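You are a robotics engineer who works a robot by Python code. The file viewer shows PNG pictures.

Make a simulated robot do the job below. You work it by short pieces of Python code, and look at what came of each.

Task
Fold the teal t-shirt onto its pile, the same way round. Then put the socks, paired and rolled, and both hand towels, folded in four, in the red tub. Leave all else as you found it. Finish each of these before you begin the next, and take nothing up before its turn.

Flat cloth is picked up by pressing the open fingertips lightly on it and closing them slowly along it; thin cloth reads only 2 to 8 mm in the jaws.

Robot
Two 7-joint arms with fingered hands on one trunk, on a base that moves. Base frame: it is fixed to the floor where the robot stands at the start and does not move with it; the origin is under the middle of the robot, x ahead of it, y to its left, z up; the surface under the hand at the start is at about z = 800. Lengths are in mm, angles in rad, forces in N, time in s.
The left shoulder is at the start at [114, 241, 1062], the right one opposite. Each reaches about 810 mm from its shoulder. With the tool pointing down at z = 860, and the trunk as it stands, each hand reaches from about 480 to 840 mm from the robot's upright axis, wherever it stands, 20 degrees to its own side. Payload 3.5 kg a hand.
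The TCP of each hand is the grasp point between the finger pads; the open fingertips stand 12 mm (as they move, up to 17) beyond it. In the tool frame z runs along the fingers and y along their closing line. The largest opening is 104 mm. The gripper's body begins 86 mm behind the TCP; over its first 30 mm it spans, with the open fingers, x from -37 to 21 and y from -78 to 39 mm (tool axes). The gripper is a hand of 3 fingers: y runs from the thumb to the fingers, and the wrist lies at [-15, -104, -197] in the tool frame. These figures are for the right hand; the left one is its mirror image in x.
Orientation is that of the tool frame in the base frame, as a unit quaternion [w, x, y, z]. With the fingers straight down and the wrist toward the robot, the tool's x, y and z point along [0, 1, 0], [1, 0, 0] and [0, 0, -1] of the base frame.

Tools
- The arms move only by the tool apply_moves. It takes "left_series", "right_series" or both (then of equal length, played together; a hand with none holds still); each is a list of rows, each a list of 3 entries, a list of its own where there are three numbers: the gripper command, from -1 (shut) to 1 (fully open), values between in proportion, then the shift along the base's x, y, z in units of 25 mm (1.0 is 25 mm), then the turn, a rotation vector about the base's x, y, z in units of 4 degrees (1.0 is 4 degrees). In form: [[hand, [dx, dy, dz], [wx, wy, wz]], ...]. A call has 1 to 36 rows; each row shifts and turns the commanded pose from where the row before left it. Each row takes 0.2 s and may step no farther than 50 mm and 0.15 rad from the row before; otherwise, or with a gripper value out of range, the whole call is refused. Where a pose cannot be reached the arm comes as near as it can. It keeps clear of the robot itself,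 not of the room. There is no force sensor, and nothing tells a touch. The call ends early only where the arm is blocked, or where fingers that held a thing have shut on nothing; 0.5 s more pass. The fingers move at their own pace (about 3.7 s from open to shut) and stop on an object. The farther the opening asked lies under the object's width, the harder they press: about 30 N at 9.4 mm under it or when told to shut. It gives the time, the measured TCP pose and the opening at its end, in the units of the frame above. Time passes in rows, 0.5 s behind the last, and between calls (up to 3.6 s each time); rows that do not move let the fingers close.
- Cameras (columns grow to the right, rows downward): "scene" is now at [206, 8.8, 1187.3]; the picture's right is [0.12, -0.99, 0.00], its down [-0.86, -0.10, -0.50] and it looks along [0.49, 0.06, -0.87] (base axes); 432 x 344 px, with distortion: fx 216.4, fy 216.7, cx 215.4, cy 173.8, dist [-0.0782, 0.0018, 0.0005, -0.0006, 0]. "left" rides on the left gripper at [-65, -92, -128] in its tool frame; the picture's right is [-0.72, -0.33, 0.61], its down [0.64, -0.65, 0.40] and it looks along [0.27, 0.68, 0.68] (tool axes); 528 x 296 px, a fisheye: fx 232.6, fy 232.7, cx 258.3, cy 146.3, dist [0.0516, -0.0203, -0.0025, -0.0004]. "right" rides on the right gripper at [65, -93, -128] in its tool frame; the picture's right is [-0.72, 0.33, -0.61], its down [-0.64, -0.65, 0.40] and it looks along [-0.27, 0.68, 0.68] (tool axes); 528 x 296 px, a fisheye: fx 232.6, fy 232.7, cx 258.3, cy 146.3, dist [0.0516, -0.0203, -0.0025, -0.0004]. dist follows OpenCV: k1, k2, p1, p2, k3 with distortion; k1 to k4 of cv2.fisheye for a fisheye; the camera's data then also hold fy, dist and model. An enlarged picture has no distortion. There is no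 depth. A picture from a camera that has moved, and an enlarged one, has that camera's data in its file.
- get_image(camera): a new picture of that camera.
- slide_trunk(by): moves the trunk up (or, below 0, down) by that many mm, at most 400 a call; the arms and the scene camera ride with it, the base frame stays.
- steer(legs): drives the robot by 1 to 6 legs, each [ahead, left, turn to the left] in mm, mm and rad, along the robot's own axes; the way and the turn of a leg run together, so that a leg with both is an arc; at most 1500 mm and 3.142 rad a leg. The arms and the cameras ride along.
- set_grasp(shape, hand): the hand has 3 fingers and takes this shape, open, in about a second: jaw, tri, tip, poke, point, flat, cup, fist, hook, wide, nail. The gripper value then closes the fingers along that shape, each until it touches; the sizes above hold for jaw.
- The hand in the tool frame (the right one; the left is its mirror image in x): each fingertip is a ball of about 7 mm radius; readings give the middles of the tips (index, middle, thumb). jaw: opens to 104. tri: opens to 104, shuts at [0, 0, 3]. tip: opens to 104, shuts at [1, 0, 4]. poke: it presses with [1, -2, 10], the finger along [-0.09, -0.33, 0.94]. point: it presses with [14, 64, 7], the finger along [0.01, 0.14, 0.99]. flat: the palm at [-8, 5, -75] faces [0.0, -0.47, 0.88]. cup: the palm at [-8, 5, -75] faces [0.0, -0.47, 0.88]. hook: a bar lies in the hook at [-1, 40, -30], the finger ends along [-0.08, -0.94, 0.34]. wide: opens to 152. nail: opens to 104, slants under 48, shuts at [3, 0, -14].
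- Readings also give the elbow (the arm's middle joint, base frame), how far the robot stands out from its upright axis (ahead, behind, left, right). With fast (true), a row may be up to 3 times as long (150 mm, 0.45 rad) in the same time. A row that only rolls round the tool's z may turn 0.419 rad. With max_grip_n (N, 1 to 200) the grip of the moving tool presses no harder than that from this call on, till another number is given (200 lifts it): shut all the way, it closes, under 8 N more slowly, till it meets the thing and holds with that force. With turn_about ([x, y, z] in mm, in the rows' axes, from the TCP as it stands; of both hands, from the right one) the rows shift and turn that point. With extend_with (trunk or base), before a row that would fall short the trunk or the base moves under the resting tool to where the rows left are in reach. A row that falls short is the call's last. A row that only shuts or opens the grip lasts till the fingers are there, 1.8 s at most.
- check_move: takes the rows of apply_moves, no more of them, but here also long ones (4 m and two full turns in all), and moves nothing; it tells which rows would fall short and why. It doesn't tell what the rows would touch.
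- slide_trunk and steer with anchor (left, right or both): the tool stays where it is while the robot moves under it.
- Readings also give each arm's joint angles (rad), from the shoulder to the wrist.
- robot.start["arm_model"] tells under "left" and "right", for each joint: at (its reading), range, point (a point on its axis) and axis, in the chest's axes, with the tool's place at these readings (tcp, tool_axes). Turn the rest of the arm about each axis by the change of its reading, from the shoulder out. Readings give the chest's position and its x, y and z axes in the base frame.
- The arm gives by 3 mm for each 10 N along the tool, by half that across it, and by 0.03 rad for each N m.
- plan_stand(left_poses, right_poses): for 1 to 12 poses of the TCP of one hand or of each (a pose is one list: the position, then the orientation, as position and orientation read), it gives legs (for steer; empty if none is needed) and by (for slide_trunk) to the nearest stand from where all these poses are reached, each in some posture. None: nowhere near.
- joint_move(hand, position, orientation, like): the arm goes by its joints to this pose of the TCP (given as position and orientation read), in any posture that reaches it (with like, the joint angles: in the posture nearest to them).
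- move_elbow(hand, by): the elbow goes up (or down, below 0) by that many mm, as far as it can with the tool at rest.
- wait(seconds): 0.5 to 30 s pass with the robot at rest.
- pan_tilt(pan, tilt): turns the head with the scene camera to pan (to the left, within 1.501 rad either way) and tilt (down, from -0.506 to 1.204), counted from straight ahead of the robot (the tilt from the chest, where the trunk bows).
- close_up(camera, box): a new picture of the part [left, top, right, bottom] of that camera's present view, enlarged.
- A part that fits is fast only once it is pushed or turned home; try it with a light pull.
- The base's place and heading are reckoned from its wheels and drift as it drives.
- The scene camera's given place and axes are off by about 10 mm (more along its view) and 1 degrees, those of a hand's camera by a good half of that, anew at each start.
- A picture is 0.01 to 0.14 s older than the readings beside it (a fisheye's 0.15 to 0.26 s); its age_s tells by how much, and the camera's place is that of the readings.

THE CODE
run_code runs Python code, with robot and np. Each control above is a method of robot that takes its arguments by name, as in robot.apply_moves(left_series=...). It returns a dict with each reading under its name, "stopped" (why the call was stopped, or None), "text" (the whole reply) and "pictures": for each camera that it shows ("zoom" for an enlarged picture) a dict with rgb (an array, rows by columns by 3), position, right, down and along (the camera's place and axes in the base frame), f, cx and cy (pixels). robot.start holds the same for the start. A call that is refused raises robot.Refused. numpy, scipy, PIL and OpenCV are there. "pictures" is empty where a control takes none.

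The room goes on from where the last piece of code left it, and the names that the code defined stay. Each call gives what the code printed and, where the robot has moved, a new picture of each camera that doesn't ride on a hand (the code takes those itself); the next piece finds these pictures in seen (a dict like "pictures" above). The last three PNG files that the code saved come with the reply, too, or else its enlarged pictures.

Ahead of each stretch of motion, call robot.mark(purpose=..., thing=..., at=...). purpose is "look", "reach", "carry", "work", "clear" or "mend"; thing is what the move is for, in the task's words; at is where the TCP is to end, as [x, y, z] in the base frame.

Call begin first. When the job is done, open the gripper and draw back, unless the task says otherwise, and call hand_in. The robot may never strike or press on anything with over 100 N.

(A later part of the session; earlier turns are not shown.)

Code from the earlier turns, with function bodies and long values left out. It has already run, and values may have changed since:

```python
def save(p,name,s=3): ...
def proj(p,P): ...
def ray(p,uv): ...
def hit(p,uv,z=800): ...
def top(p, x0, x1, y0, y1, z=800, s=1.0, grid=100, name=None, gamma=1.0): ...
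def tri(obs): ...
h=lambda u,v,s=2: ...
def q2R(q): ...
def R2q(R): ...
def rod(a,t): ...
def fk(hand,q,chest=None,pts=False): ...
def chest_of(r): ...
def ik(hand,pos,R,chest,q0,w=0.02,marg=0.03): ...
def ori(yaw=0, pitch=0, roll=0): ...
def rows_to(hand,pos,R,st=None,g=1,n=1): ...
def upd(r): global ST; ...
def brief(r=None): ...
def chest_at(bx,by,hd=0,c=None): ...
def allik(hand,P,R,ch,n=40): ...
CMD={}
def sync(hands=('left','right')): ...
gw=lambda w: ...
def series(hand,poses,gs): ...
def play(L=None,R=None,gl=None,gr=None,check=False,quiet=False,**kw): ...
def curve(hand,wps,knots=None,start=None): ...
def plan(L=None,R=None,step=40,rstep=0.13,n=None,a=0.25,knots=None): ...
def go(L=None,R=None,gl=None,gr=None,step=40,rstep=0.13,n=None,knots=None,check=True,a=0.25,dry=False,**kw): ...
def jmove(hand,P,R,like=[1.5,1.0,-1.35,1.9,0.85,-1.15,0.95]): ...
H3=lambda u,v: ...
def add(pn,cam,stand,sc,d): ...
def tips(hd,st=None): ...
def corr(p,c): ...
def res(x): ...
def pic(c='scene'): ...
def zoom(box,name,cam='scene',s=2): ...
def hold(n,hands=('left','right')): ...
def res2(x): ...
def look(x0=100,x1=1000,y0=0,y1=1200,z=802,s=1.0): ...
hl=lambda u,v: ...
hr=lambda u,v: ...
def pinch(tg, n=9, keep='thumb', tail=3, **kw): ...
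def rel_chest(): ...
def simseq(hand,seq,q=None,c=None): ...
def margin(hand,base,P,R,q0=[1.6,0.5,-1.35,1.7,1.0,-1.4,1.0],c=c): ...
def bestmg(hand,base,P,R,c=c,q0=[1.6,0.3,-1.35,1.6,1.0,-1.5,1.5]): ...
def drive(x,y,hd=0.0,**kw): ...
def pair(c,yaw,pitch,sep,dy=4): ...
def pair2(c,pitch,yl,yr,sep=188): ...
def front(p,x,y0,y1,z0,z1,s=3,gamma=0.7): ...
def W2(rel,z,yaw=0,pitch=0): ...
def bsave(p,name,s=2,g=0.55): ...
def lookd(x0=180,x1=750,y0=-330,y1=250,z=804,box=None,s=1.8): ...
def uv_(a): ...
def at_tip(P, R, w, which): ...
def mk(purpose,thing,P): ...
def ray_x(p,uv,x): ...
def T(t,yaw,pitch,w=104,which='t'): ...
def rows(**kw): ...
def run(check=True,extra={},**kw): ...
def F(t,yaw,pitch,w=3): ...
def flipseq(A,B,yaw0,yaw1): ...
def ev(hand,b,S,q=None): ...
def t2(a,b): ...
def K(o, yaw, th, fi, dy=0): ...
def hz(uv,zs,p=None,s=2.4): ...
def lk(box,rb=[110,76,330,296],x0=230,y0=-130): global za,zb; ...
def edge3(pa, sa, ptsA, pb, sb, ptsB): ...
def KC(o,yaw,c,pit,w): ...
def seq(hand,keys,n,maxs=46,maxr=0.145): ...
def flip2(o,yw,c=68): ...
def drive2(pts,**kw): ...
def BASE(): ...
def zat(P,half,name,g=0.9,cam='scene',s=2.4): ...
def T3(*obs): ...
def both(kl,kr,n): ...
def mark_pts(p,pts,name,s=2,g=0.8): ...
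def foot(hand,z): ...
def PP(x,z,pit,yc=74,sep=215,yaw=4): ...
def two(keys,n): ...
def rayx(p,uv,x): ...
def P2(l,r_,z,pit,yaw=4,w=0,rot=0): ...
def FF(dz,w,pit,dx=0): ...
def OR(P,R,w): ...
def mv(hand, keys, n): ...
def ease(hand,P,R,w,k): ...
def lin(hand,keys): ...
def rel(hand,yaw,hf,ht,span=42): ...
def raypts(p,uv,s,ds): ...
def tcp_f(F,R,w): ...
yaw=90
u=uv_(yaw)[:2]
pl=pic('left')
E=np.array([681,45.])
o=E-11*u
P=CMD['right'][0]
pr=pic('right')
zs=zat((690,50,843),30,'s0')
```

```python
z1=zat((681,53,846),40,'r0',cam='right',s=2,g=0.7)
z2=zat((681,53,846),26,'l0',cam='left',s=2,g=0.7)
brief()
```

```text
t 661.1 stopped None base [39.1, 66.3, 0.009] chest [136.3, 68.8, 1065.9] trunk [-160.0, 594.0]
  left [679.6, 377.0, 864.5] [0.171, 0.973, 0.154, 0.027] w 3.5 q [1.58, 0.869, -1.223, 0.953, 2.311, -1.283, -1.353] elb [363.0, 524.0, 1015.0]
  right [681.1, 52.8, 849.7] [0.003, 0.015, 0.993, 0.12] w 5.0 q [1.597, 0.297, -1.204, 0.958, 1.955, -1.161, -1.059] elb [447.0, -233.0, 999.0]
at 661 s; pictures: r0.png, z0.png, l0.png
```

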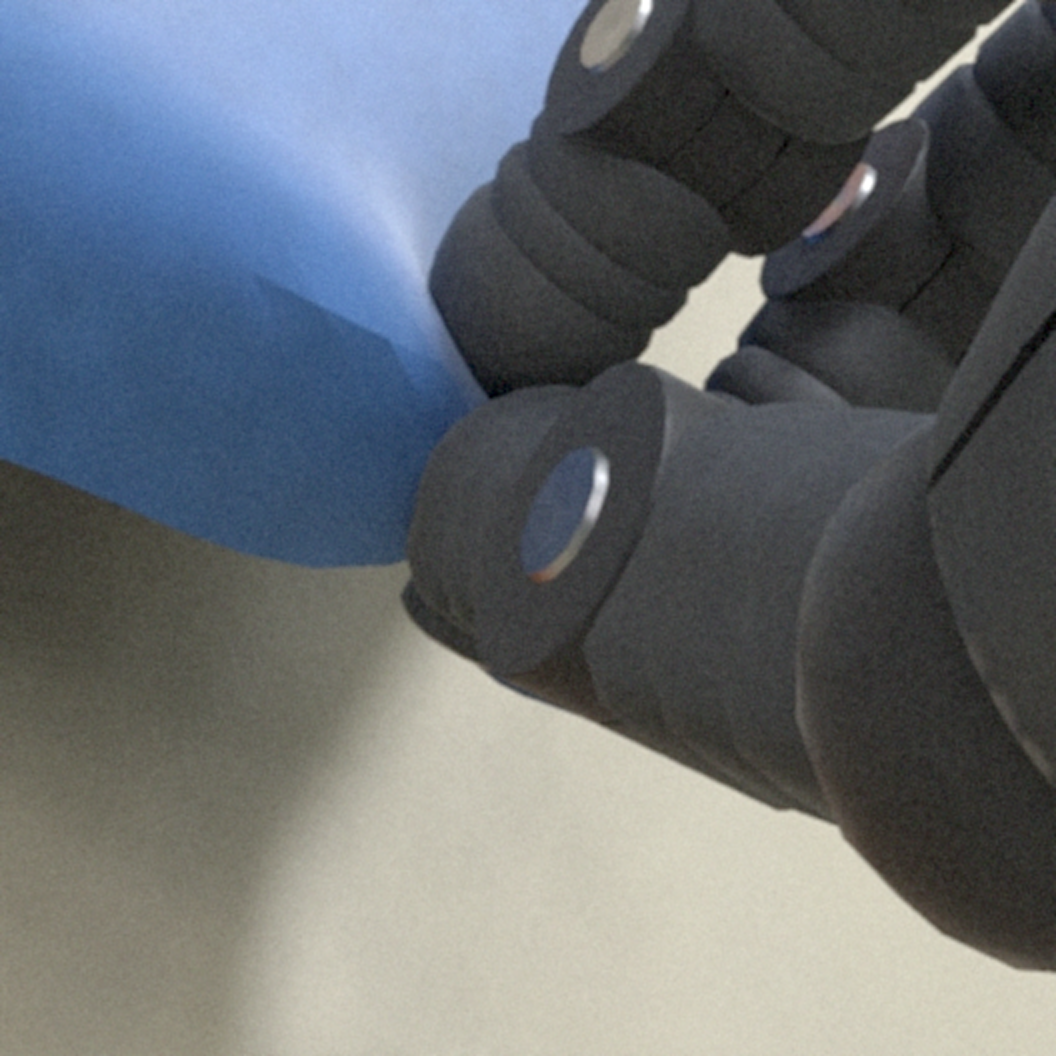

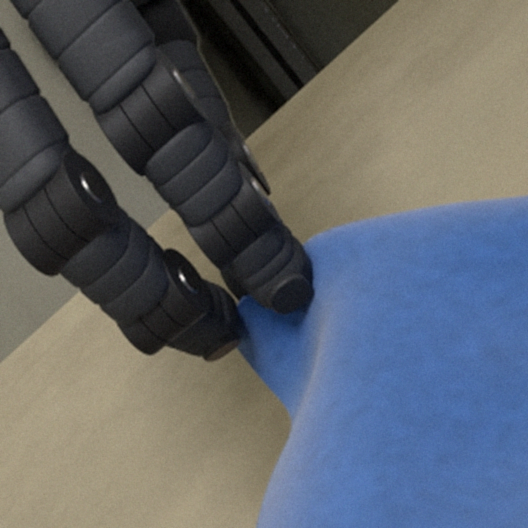

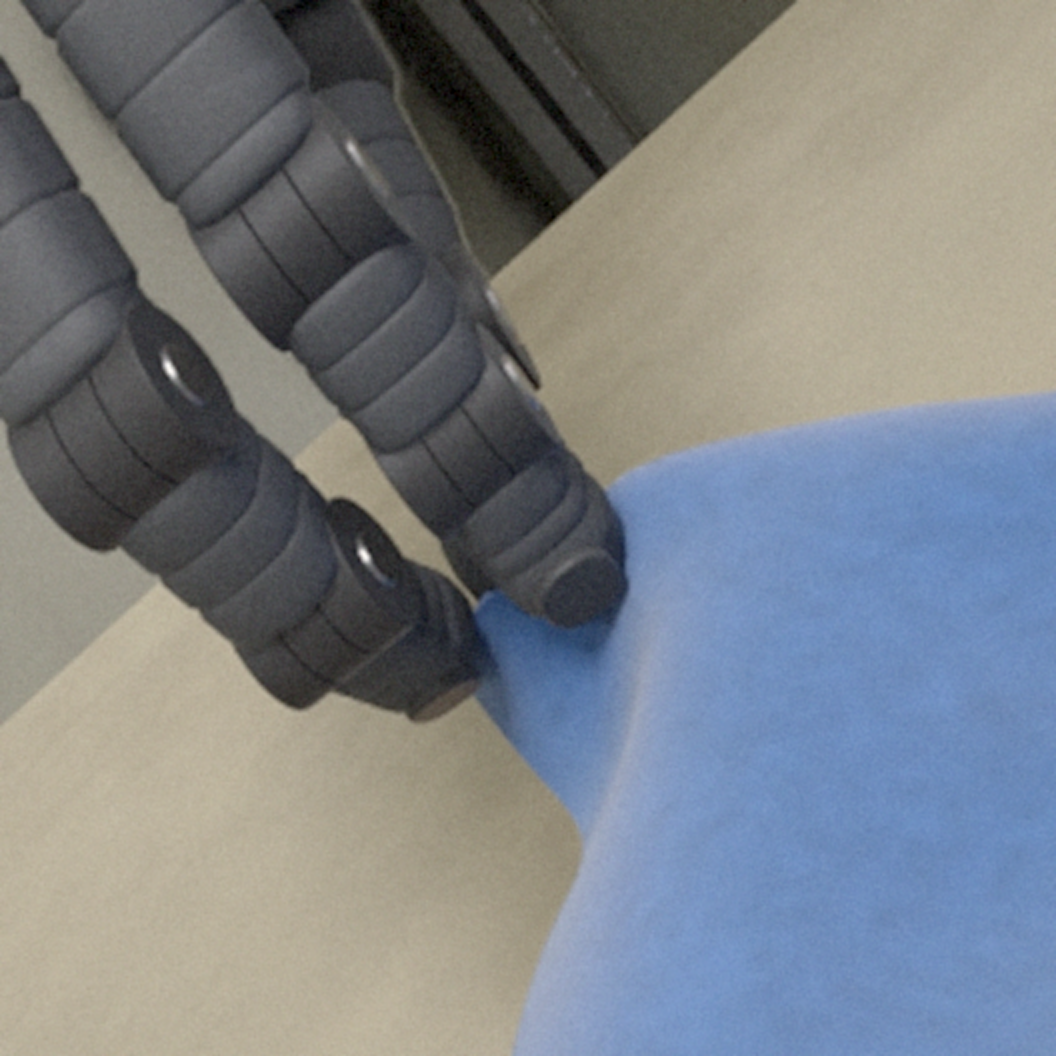

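```python
p=pic('scene'); print(hit(p,np.array([[78,237],[251,272]]),805))
mk('work','blue hand towel',(680,386,1085))
kl=[((678,379,905),-75,21,0,'c'),((672,383,1000),-80,22,0,'c'),((680,386,1085),-82,22,0,'c')]
kr=[((679,48,900),86,18,0,'c'),((672,44,1000),82,21,0,'c'),((680,42,1085),80,22,0,'c')]
r=run(**both(kl,kr,[2,3,4]))
p=pic('scene'); bsave(p,'s0',2.4,1.0)
pr=pic('right'); bsave(pr,'r0',2,0.8); pl=pic('left'); bsave(pl,'l0',2,0.8)
```

```text
[[464.92480941 413.42569592 805.        ]
 [456.91639856  37.75763199 805.        ]]
left hand would fall short: row 8, 9 (row 8: the arm is stretched; short by 10.0 mm and 0.0 rad; no clear posture reaches the last pose from here; it does with the base 100.0 mm ahead and 0.0 to the left; it does with the tool turned by [0.419, -0.297, 0.14] rad about the base axes; with extend_with the robot looks for a place from which the rows are in reach)
left fingertips at the last pose, as now bent (base frame): [[675.0, 377.0, 1084.0], [691.0, 382.0, 1085.0], [677.0, 391.0, 1080.0]]
right fingertips at the last pose, as now bent (base frame): [[676.0, 52.0, 1084.0], [692.0, 45.0, 1085.
Traceback (most recent call last):
  File "code251", line 5, in <module>
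    r=run(**both(kl,kr,[2,3,4]))
  File "code85", line 16, in run
    if 'every row is in reach' not in t: print(t[:600]); raise RuntimeError('out of reach')
                                                         ^^^^^^^^^^^^^^^^^^^^^^^^^^^^^^^^^^
RuntimeError: out of reach
at 661 s; pictures: scene
```

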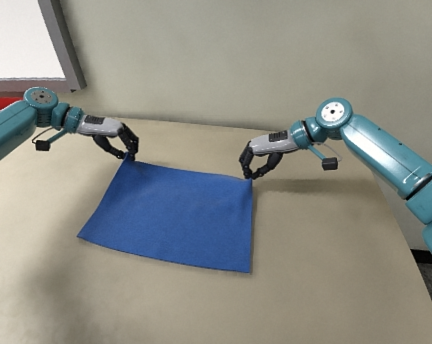

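```python
mk('work','blue hand towel',(672,344,1085))
kl=[((676,376,905),-75,21,0,'c'),((668,362,1000),-80,22,0,'c'),((672,344,1085),-82,22,0,'c')]
kr=[((678,45,900),86,18,0,'c'),((668,23,1000),82,21,0,'c'),((672,0,1085),80,22,0,'c')]
r=run(**both(kl,kr,[2,3,4]))
p=pic('scene'); bsave(p,'s0',2.4,1.0)
pr=pic('right'); bsave(pr,'r0',2,0.8); pl=pic('left'); bsave(pl,'l0',2,0.8)
```

```text
left err [-0.1  0.4 -0. ] w 3.8 [[-5.8, 8.3, 4.2], [10.4, 6.1, 2.4], [-3.7, -6.6, 1.7]] None
   right err [ 0.7 -0.3 -1. ] w 3.0 [[5.7, 9.1, 4.3], [-10.8, 6.0, 1.4], [1.2, -4.6, 1.7]] None
at 665 s; pictures: scene, s0.png, r0.png, l0.png
```

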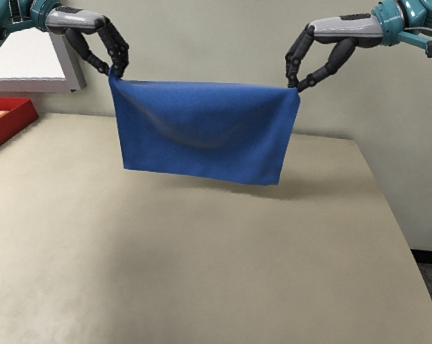

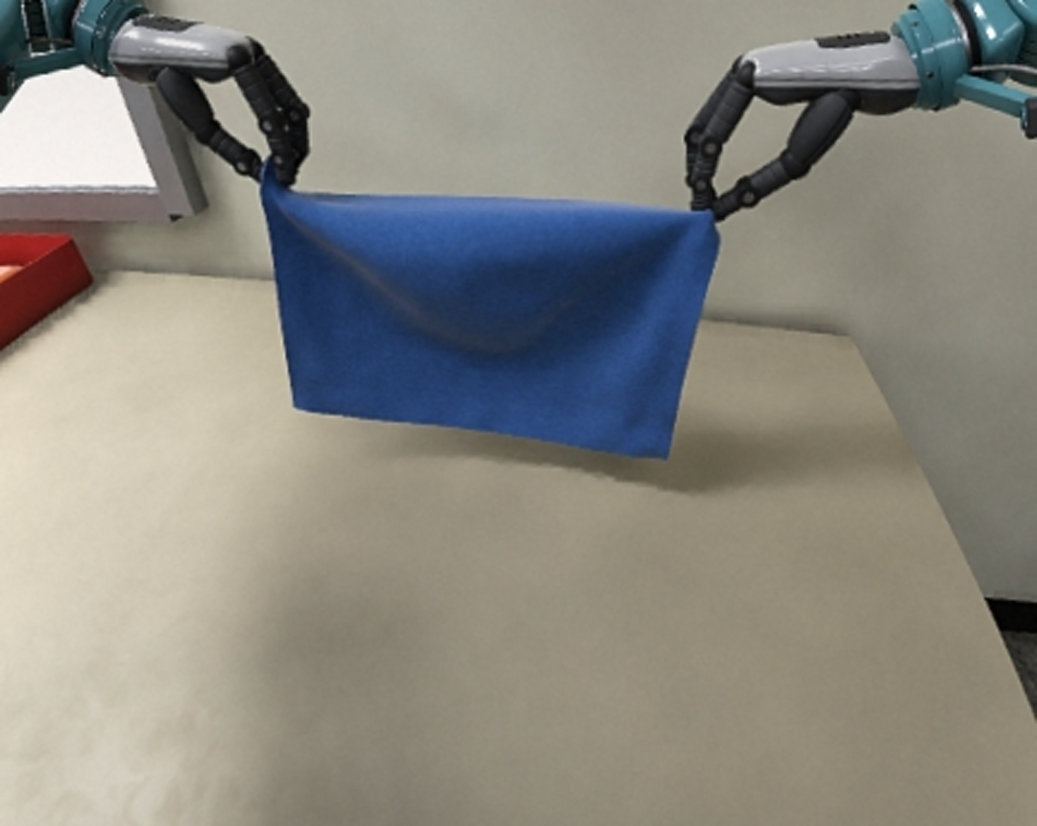

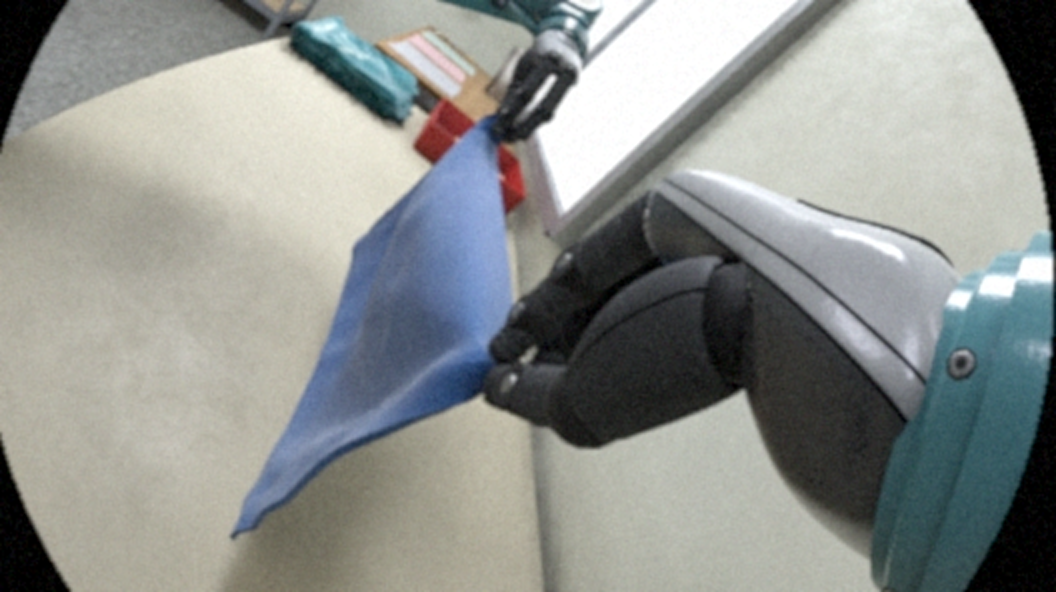

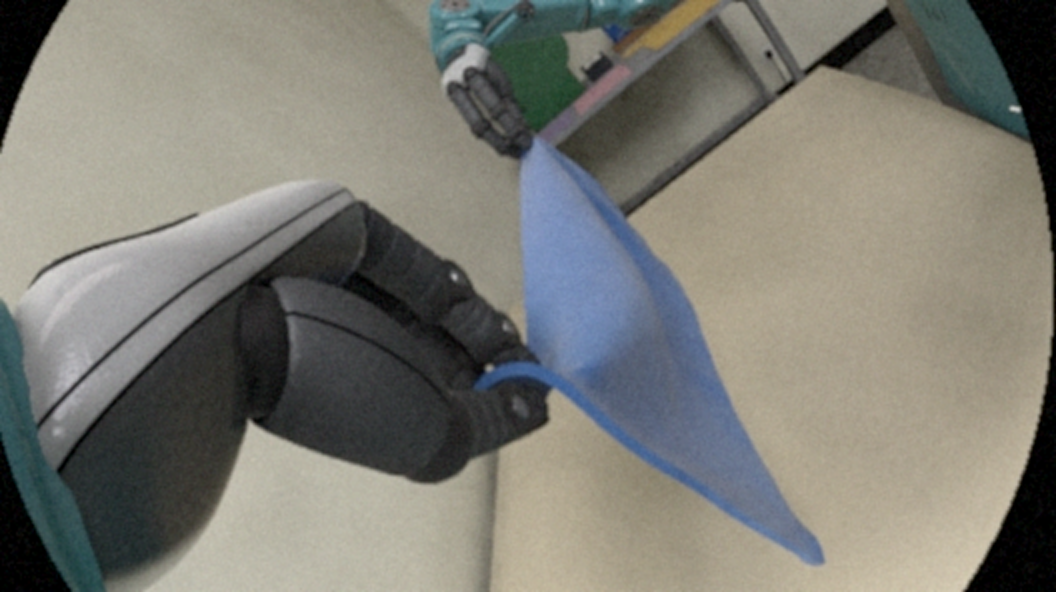

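```python
BL=T3((p,2.4,(295,407)),(pl,2,(822,562)),(pr,2,(355,243)))
BR=T3((p,2.4,(668,459)),(pr,2,(233,538)),(pl,2,(668,265)))
print(np.linalg.norm(BL-BR))
edge3(pr,2,[(255,528),(290,495),(335,458),(400,427),(450,405)],p,2.4,[(668,459),(685,380),(705,300),(720,245),(715,215)])
edge3(pl,2,[(790,548),(730,512),(660,470),(600,425),(560,385)],p,2.4,[(295,407),(283,330),(270,250),(260,185),(268,160)])
edge3(pl,2,[(790,505),(750,440),(715,370),(690,305)],p,2.4,[(295,407),(400,420),(500,433),(600,450),(668,459)])
import glob,os
print([f for f in os.listdir('.') if not f.endswith('.png')][:50])
```

```text
[632.2 364.  865.8] [5.2 3.8 5.7]
[639.7  -8.5 859.2] [9.2 4.5 7.7]
372.6339490706664
(255, 528) [643.2  -9.2 904.2] 0.3
(290, 495) [643.9  -7.3 959. ] 0.4
(335, 458) [ 645.9   -6.1 1003.8] 0.1
(400, 427) [ 653.7   -7.7 1043.7] 0.1
(450, 405) [ 660.9   -6.2 1064.7] 0.1
(790, 548) [636.1 362.9 921.4] 0.3
(730, 512) [644.2 357.7 979.1] 0.5
(660, 470) [ 651.   355.  1029.4] 0.3
(600, 425) [ 653.9  351.4 1061.9] 0.2
(560, 385) [ 653.8  347.8 1082.7] 0.2
(790, 505) [637.4 310.5 856.5] 0.1
(750, 440) [649.1 237.1 843.9] 0.5
(715, 370) [653.9 145.  837.8] 0.4
(690, 305) [648.3  42.5 838.1] 0.1
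['now.json', '.link', '.new', '.mark', '.shown', 'printed.txt', 'pics']
at 665 s; pictures: none, as the robot has not moved
```

```python
path=[(674,1074),(676,1062),(632,1040),(593,1011),(558,979),(528,946),(506,915),(496,895)]
kl=[((x,344,z),-82,22) for x,z in path]; kr=[((x,0,z),80,22) for x,z in path]
mk('work','blue hand towel',(496,344,895))
r=run(left=lin('left',kl),right=lin('right',kr))
p=pic('scene'); bsave(p,'s0',2.4,1.0)
pr=pic('right'); bsave(pr,'r0',2,0.8); pl=pic('left'); bsave(pl,'l0',2,0.8)
```

```text
left err [-0.7  0.8  0.2] w 3.8 [[-5.8, 8.3, 4.2], [10.4, 6.1, 2.4], [-3.7, -6.6, 1.7]] None
   right err [-0.1  0.1 -1.1] w 3.0 [[5.7, 9.1, 4.3], [-10.8, 6.0, 1.4], [1.2, -4.6, 1.7]] None
at 667 s; pictures: scene, s0.png, r0.png, l0.png
```

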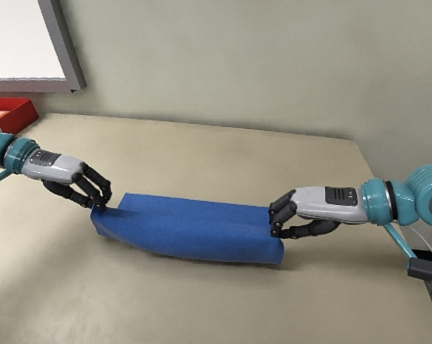

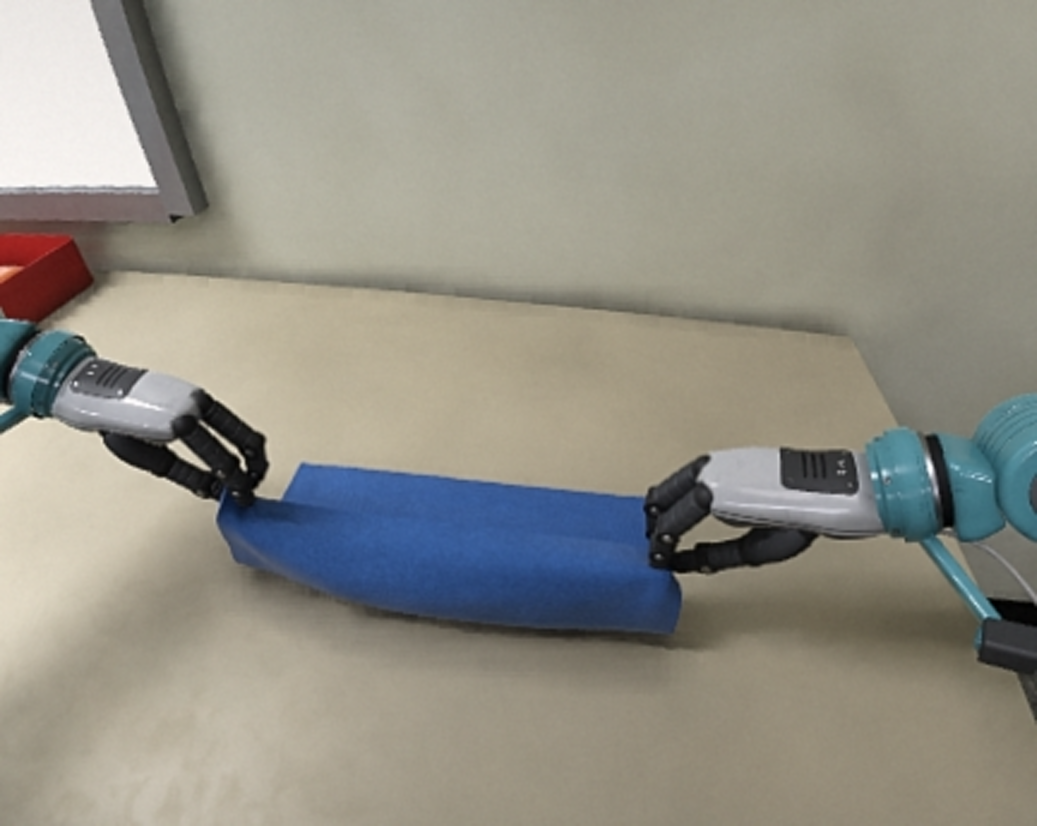

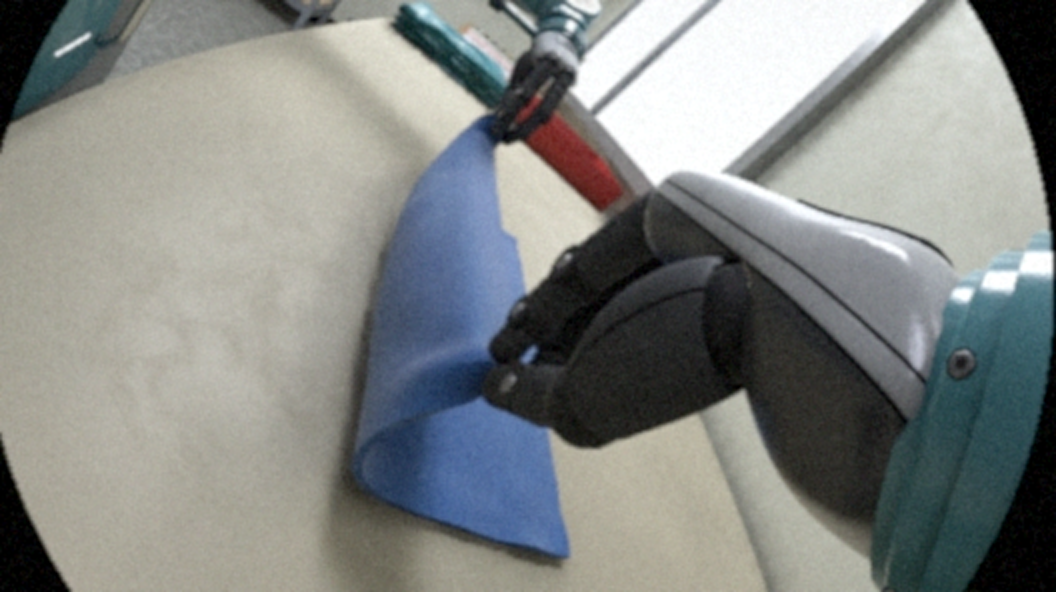

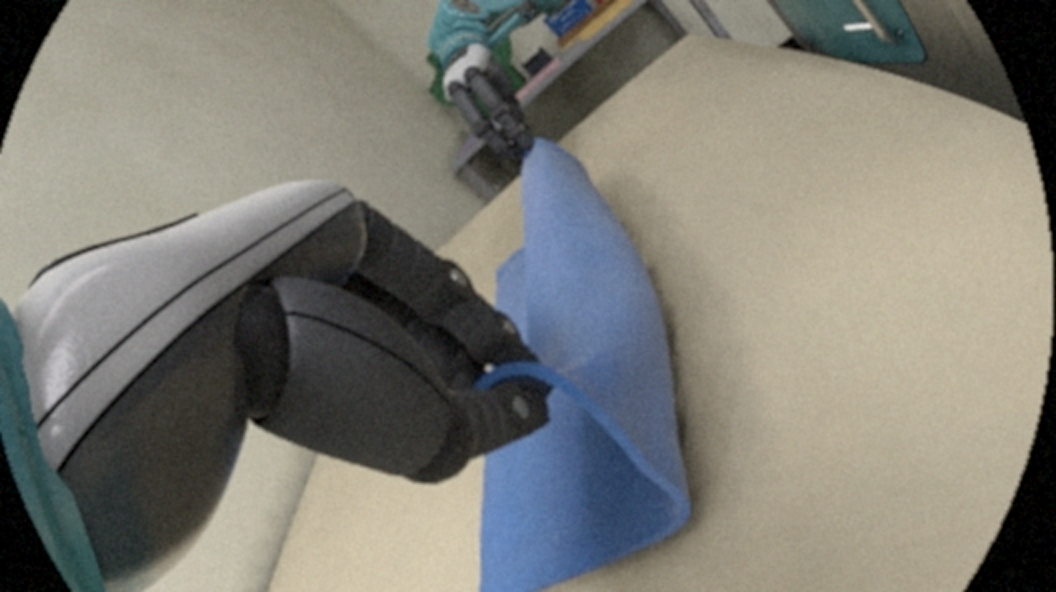

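```python
print(hit(p,np.array([[302,463],[470,481],[640,497]])/2.4,805))
print(hit(pr,np.array([[568,555],[515,238]])/2,805))
print(hit(pl,np.array([[498,270],[482,590]])/2,805))
print(hit(pr,np.array([[385,497],[450,527]])/2,803),hit(pl,np.array([[660,541],[560,583]])/2,803))
z1=zat((496,344,893),45,'l0',cam='left',s=2,g=0.7)
z2=zat((496,344,893),26,'r0',cam='right',s=2,g=0.7)
```

```text
[[605.66602157 366.44826044 805.        ]
 [613.30090113 182.1760593  805.        ]
 [621.95344186   7.68006867 805.        ]]
[[ 6.25130632e+02 -1.41908878e-01  8.05000000e+02]
 [ 6.06182568e+02  3.75183263e+02  8.05000000e+02]]
[[617.02265252  -6.28988443 805.        ]
 [604.7745894  355.45896995 805.        ]]
[[501.35667713  -5.4047404  803.        ]
 [539.12947288  -7.17601033 803.        ]] [[497.57495738 363.25324134 803.        ]
 [552.56469031 364.78868984 803.        ]]
at 667 s; pictures: l0.png, z0.png, r0.png
```

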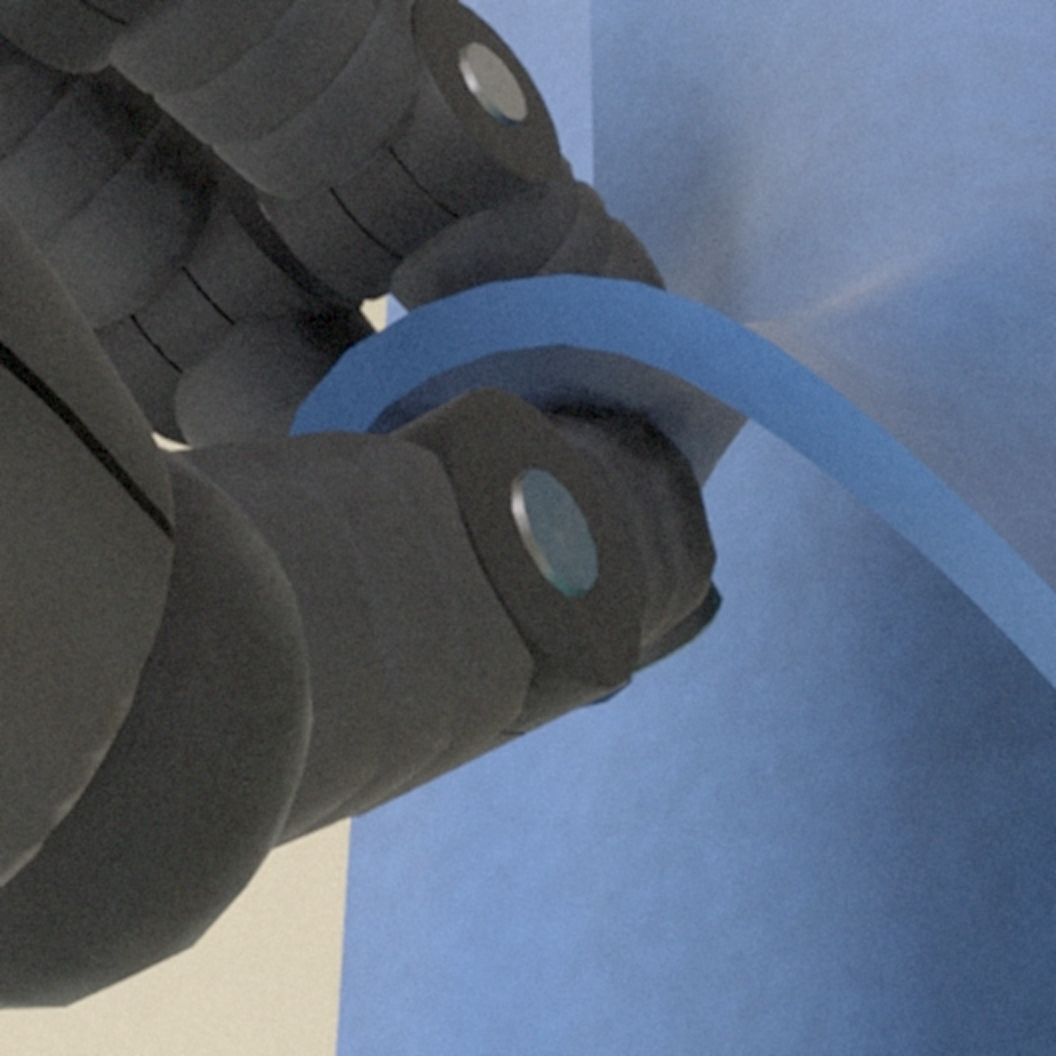

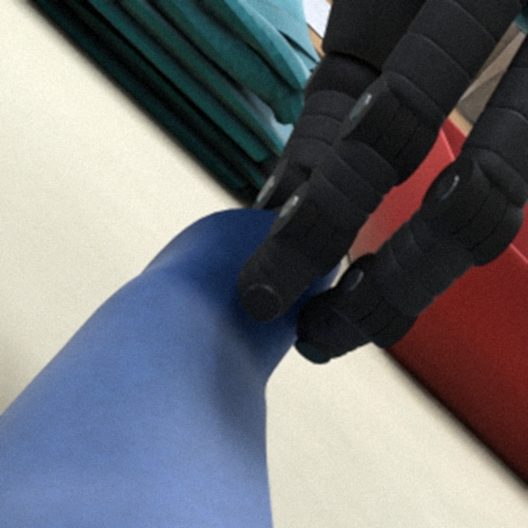

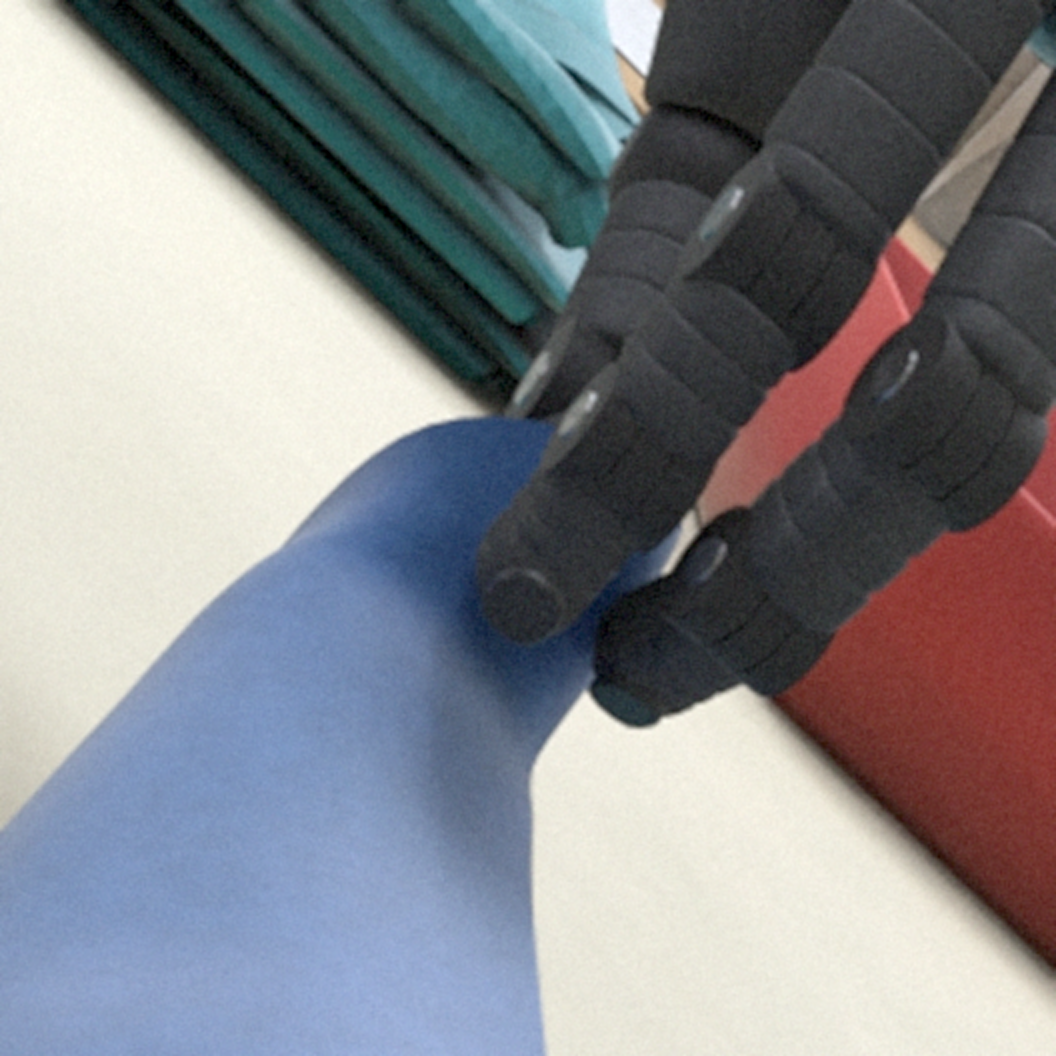

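```python
mk('work','blue hand towel',(582,346,832))
kl=[((525,345,884),-82,23,0,'c'),((556,346,860),-82,25,0,'c'),((580,346,834),-82,27,0,'c')]
kr=[((531,1,884),81,23,0,'c'),((568,2,860),83,25,0,'c'),((597,2,834),85,26,0,'c')]
r=run(**both(kl,kr,[2,2,3]))
p=pic('scene'); top(p,400,750,-80,440,z=812,s=2,name='t0',grid=50)
pr=pic('right'); bsave(pr,'r0',2,0.8); pl=pic('left'); bsave(pl,'l0',2,0.8)
```

```text
left err [-0.2  0.  -0.3] w 3.8 [[-5.8, 8.3, 4.2], [10.4, 6.1, 2.4], [-3.7, -6.6, 1.7]] None
   right err [ 0.  -0.2 -0.6] w 3.0 [[5.7, 9.1, 4.3], [-10.8, 6.0, 1.4], [1.2, -4.6, 1.7]] None
at 669 s; pictures: scene, t0.png, r0.png, l0.png
```

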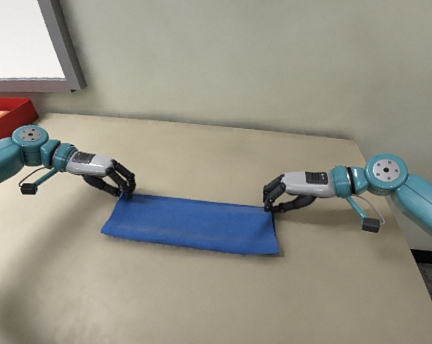

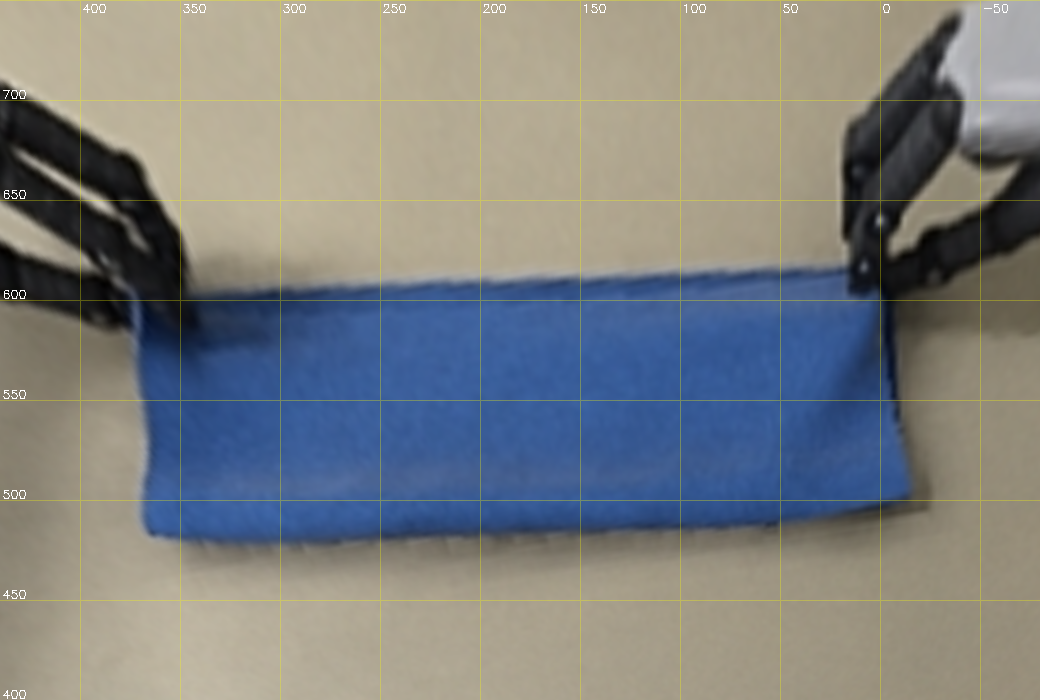

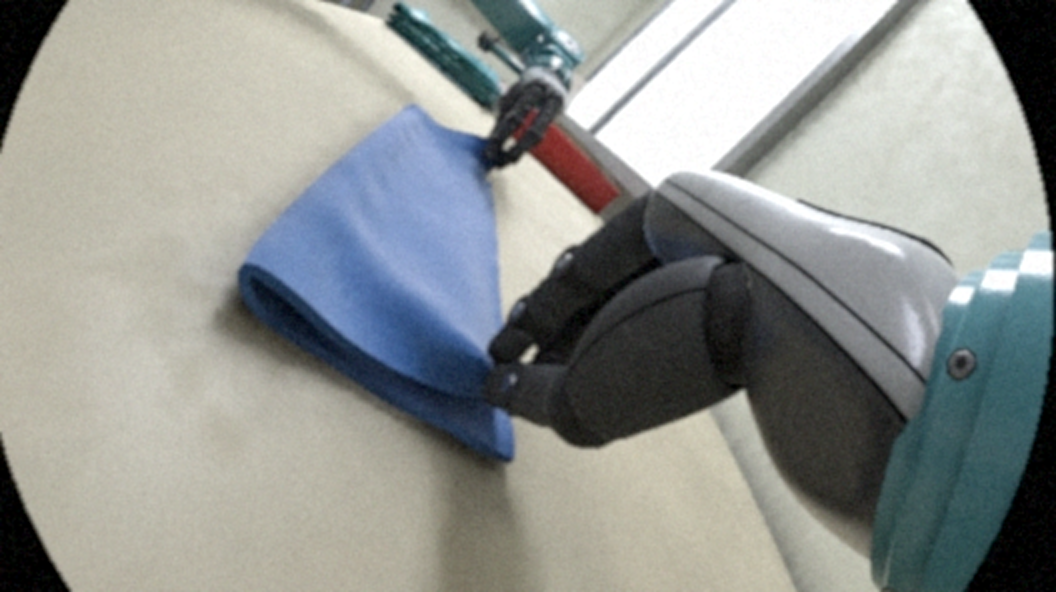

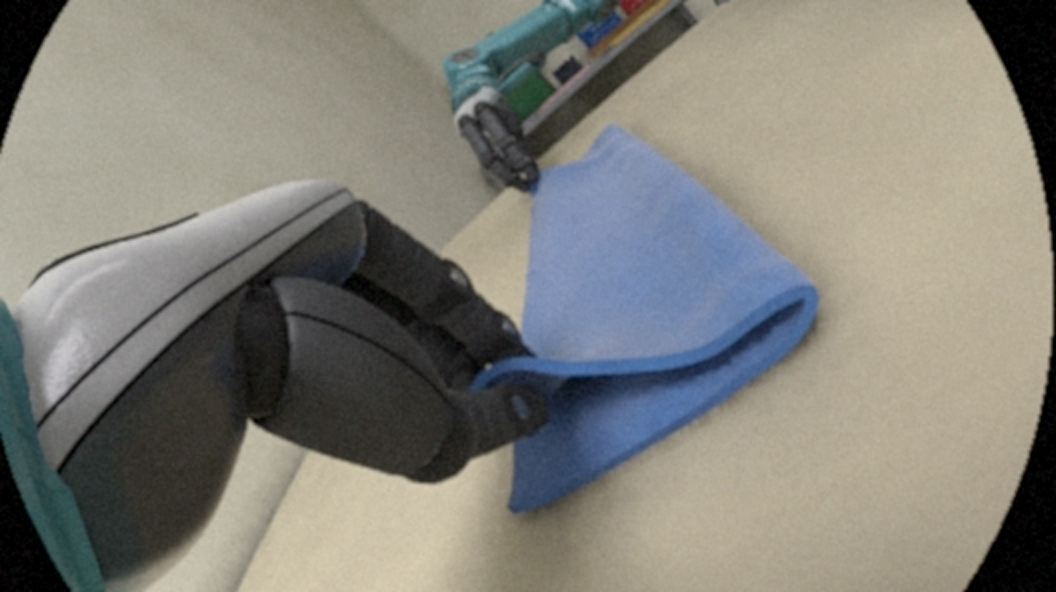

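```python
za=zat((595,270,810),45,'s0'); zb=zat((605,70,810),45,'s1')
z1=zat((600,150,812),60,'r0',cam='right',s=2,g=0.8)
```

```text
at 669 s; pictures: s1.png, z0.png, r0.png
```

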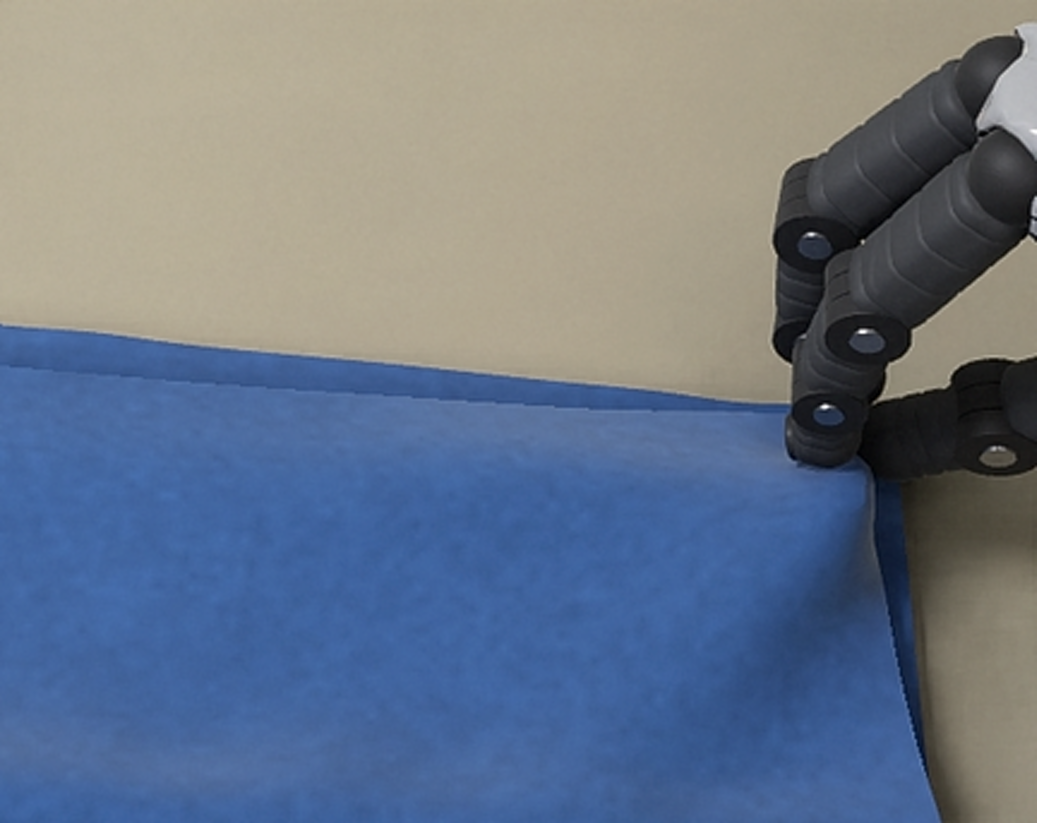

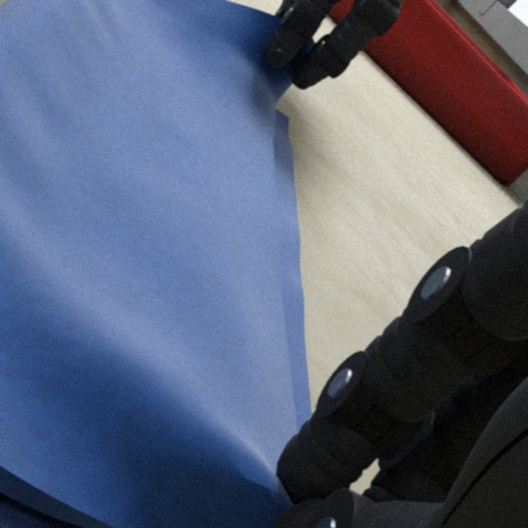

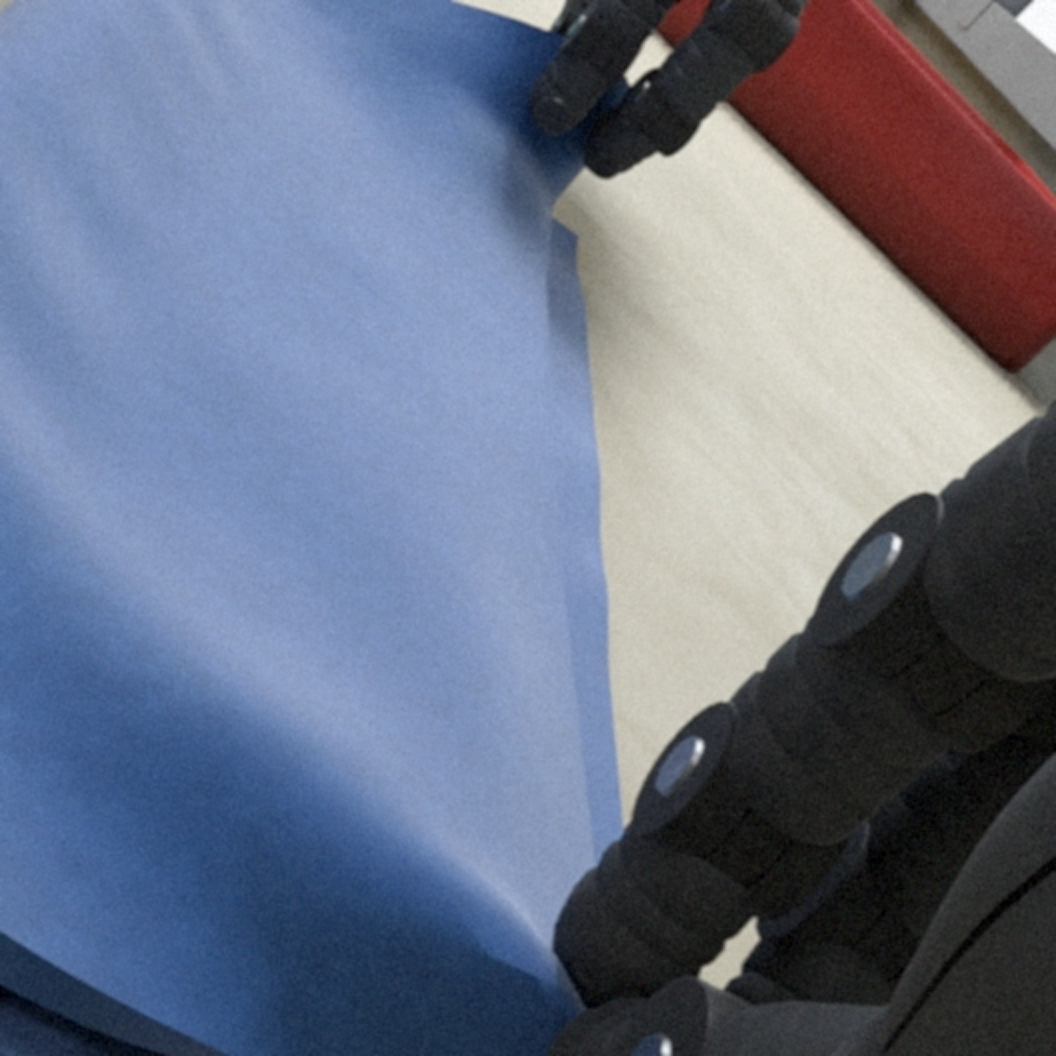

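```python
mk('work','blue hand towel',(597,347,824))
kl=[((597,347,825),-82,28,0,'c')]
kr=[((614,2,824),86,27,0,'c')]
r=run(**both(kl,kr,[3]))
za=zat((595,270,810),45,'s0'); zb=zat((605,70,810),45,'s1')
pl=pic('left'); bsave(pl,'l0',2,0.8)
```

```text
left err [-0.7  0.2  0.1] w 3.8 [[-6.5, 8.8, 3.7], [10.4, 6.1, 2.4], [-3.7, -6.6, 1.7]] None
   right err [ 0.3  0.2 -1. ] w 3.0 [[5.7, 9.1, 4.3], [-10.8, 6.0, 1.4], [1.2, -4.6, 1.7]] None
at 670 s; pictures: scene, z0.png, s1.png, l0.png
```

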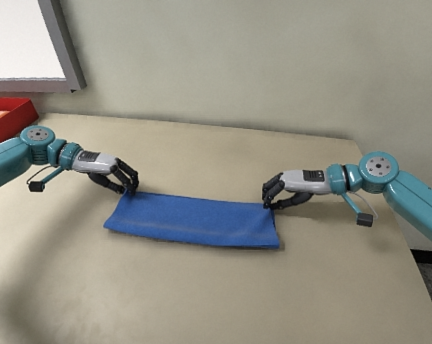

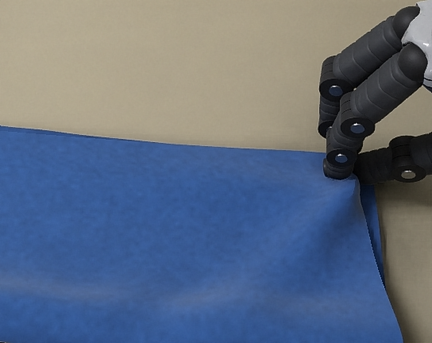

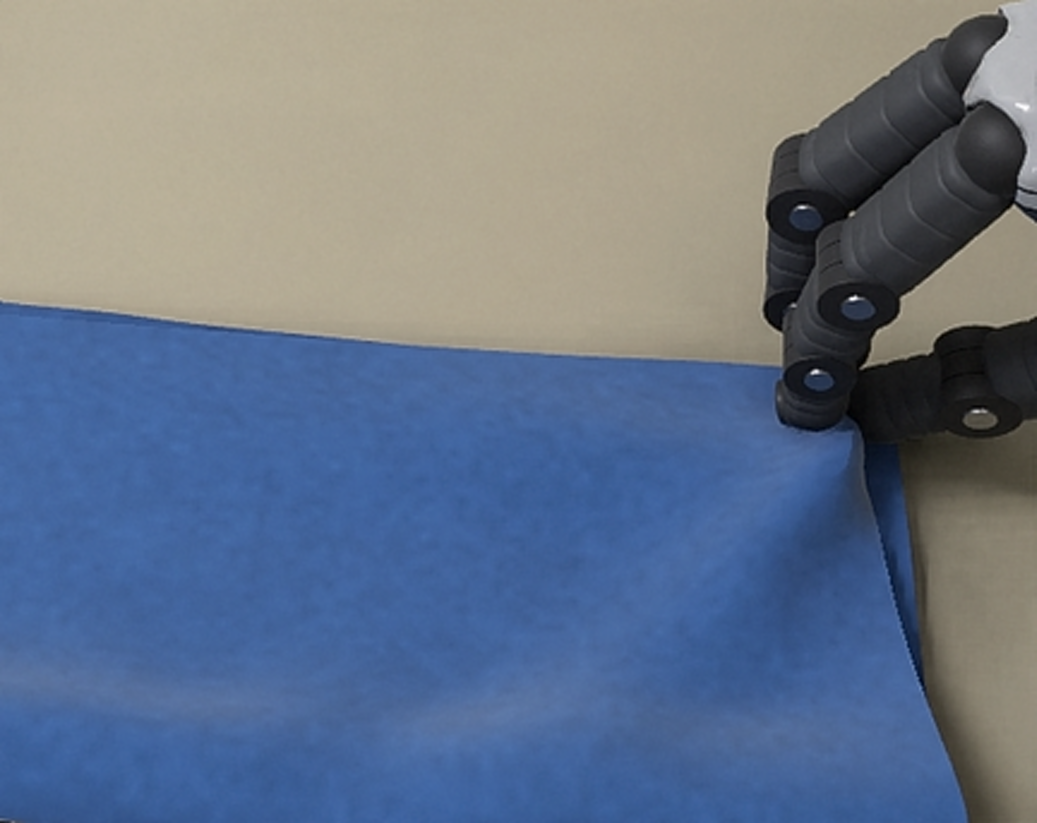

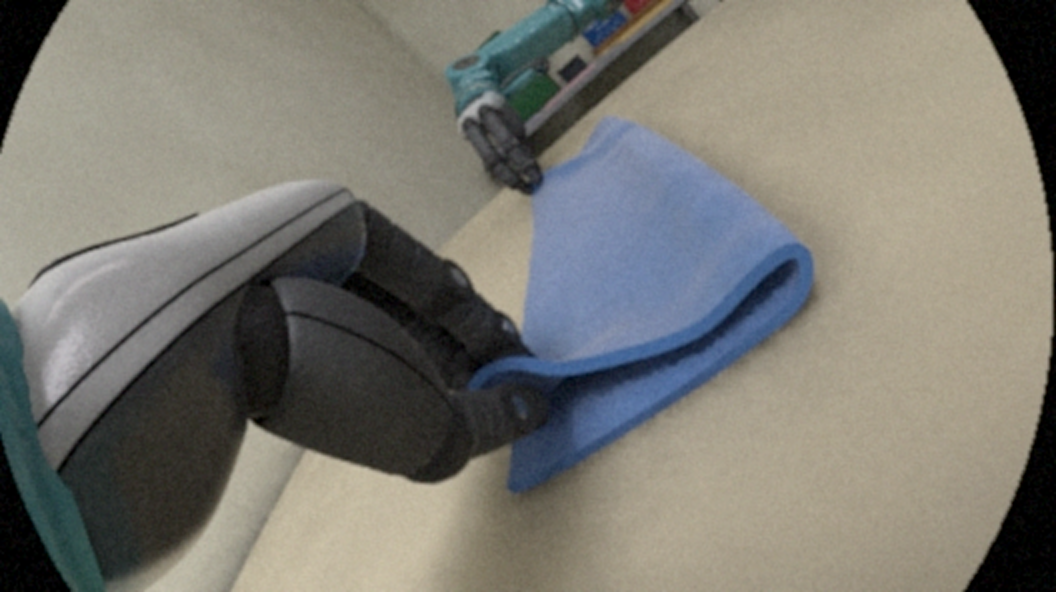

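```python
mk('clear','blue hand towel',(590,375,870))
a=rel('left',-82,22,17); b=rel('right',86,22,17); print(a,b)
kl=[a,((a[0][0]-2,a[0][1]+6,a[0][2]+14),-84,8,30,'t'),((575,382,872),-86,6,30,'c')]
kr=[b,((b[0][0],b[0][1]-6,b[0][2]+14),86,8,30,'t'),((605,-40,885),80,8,30,'c')]
r=run(**both(kl,kr,[5,2,2]))
p=pic('scene'); top(p,400,750,-80,440,z=812,s=2,name='t0',grid=50)
pr=pic('right'); bsave(pr,'r0',2,0.8); pl=pic('left'); bsave(pl,'l0',2,0.8)
```

```text
([np.float64(592.228459072035), np.float64(380.95127784795955), 817], -82, np.float64(8.13010235415598), np.float64(27.296571965113202), 't') ([np.float64(611.6458402508285), np.float64(-31.666052887886767), 817], 86, np.float64(8.13010235415598), np.float64(27.296571965113202), 't')
   left err [-0.2  0.7 -0.6] w 28.2 [[-5.5, 21.5, 4.1], [10.8, 21.8, 3.8], [-0.3, -22.5, 3.1]] None
   right err [ 0.   0.1 -1.3] w 28.2 [[6.8, 22.8, 3.8], [-11.1, 21.8, 3.9], [-0.3, -22.8, 2.8]] None
at 672 s; pictures: scene, t0.png, r0.png, l0.png
```

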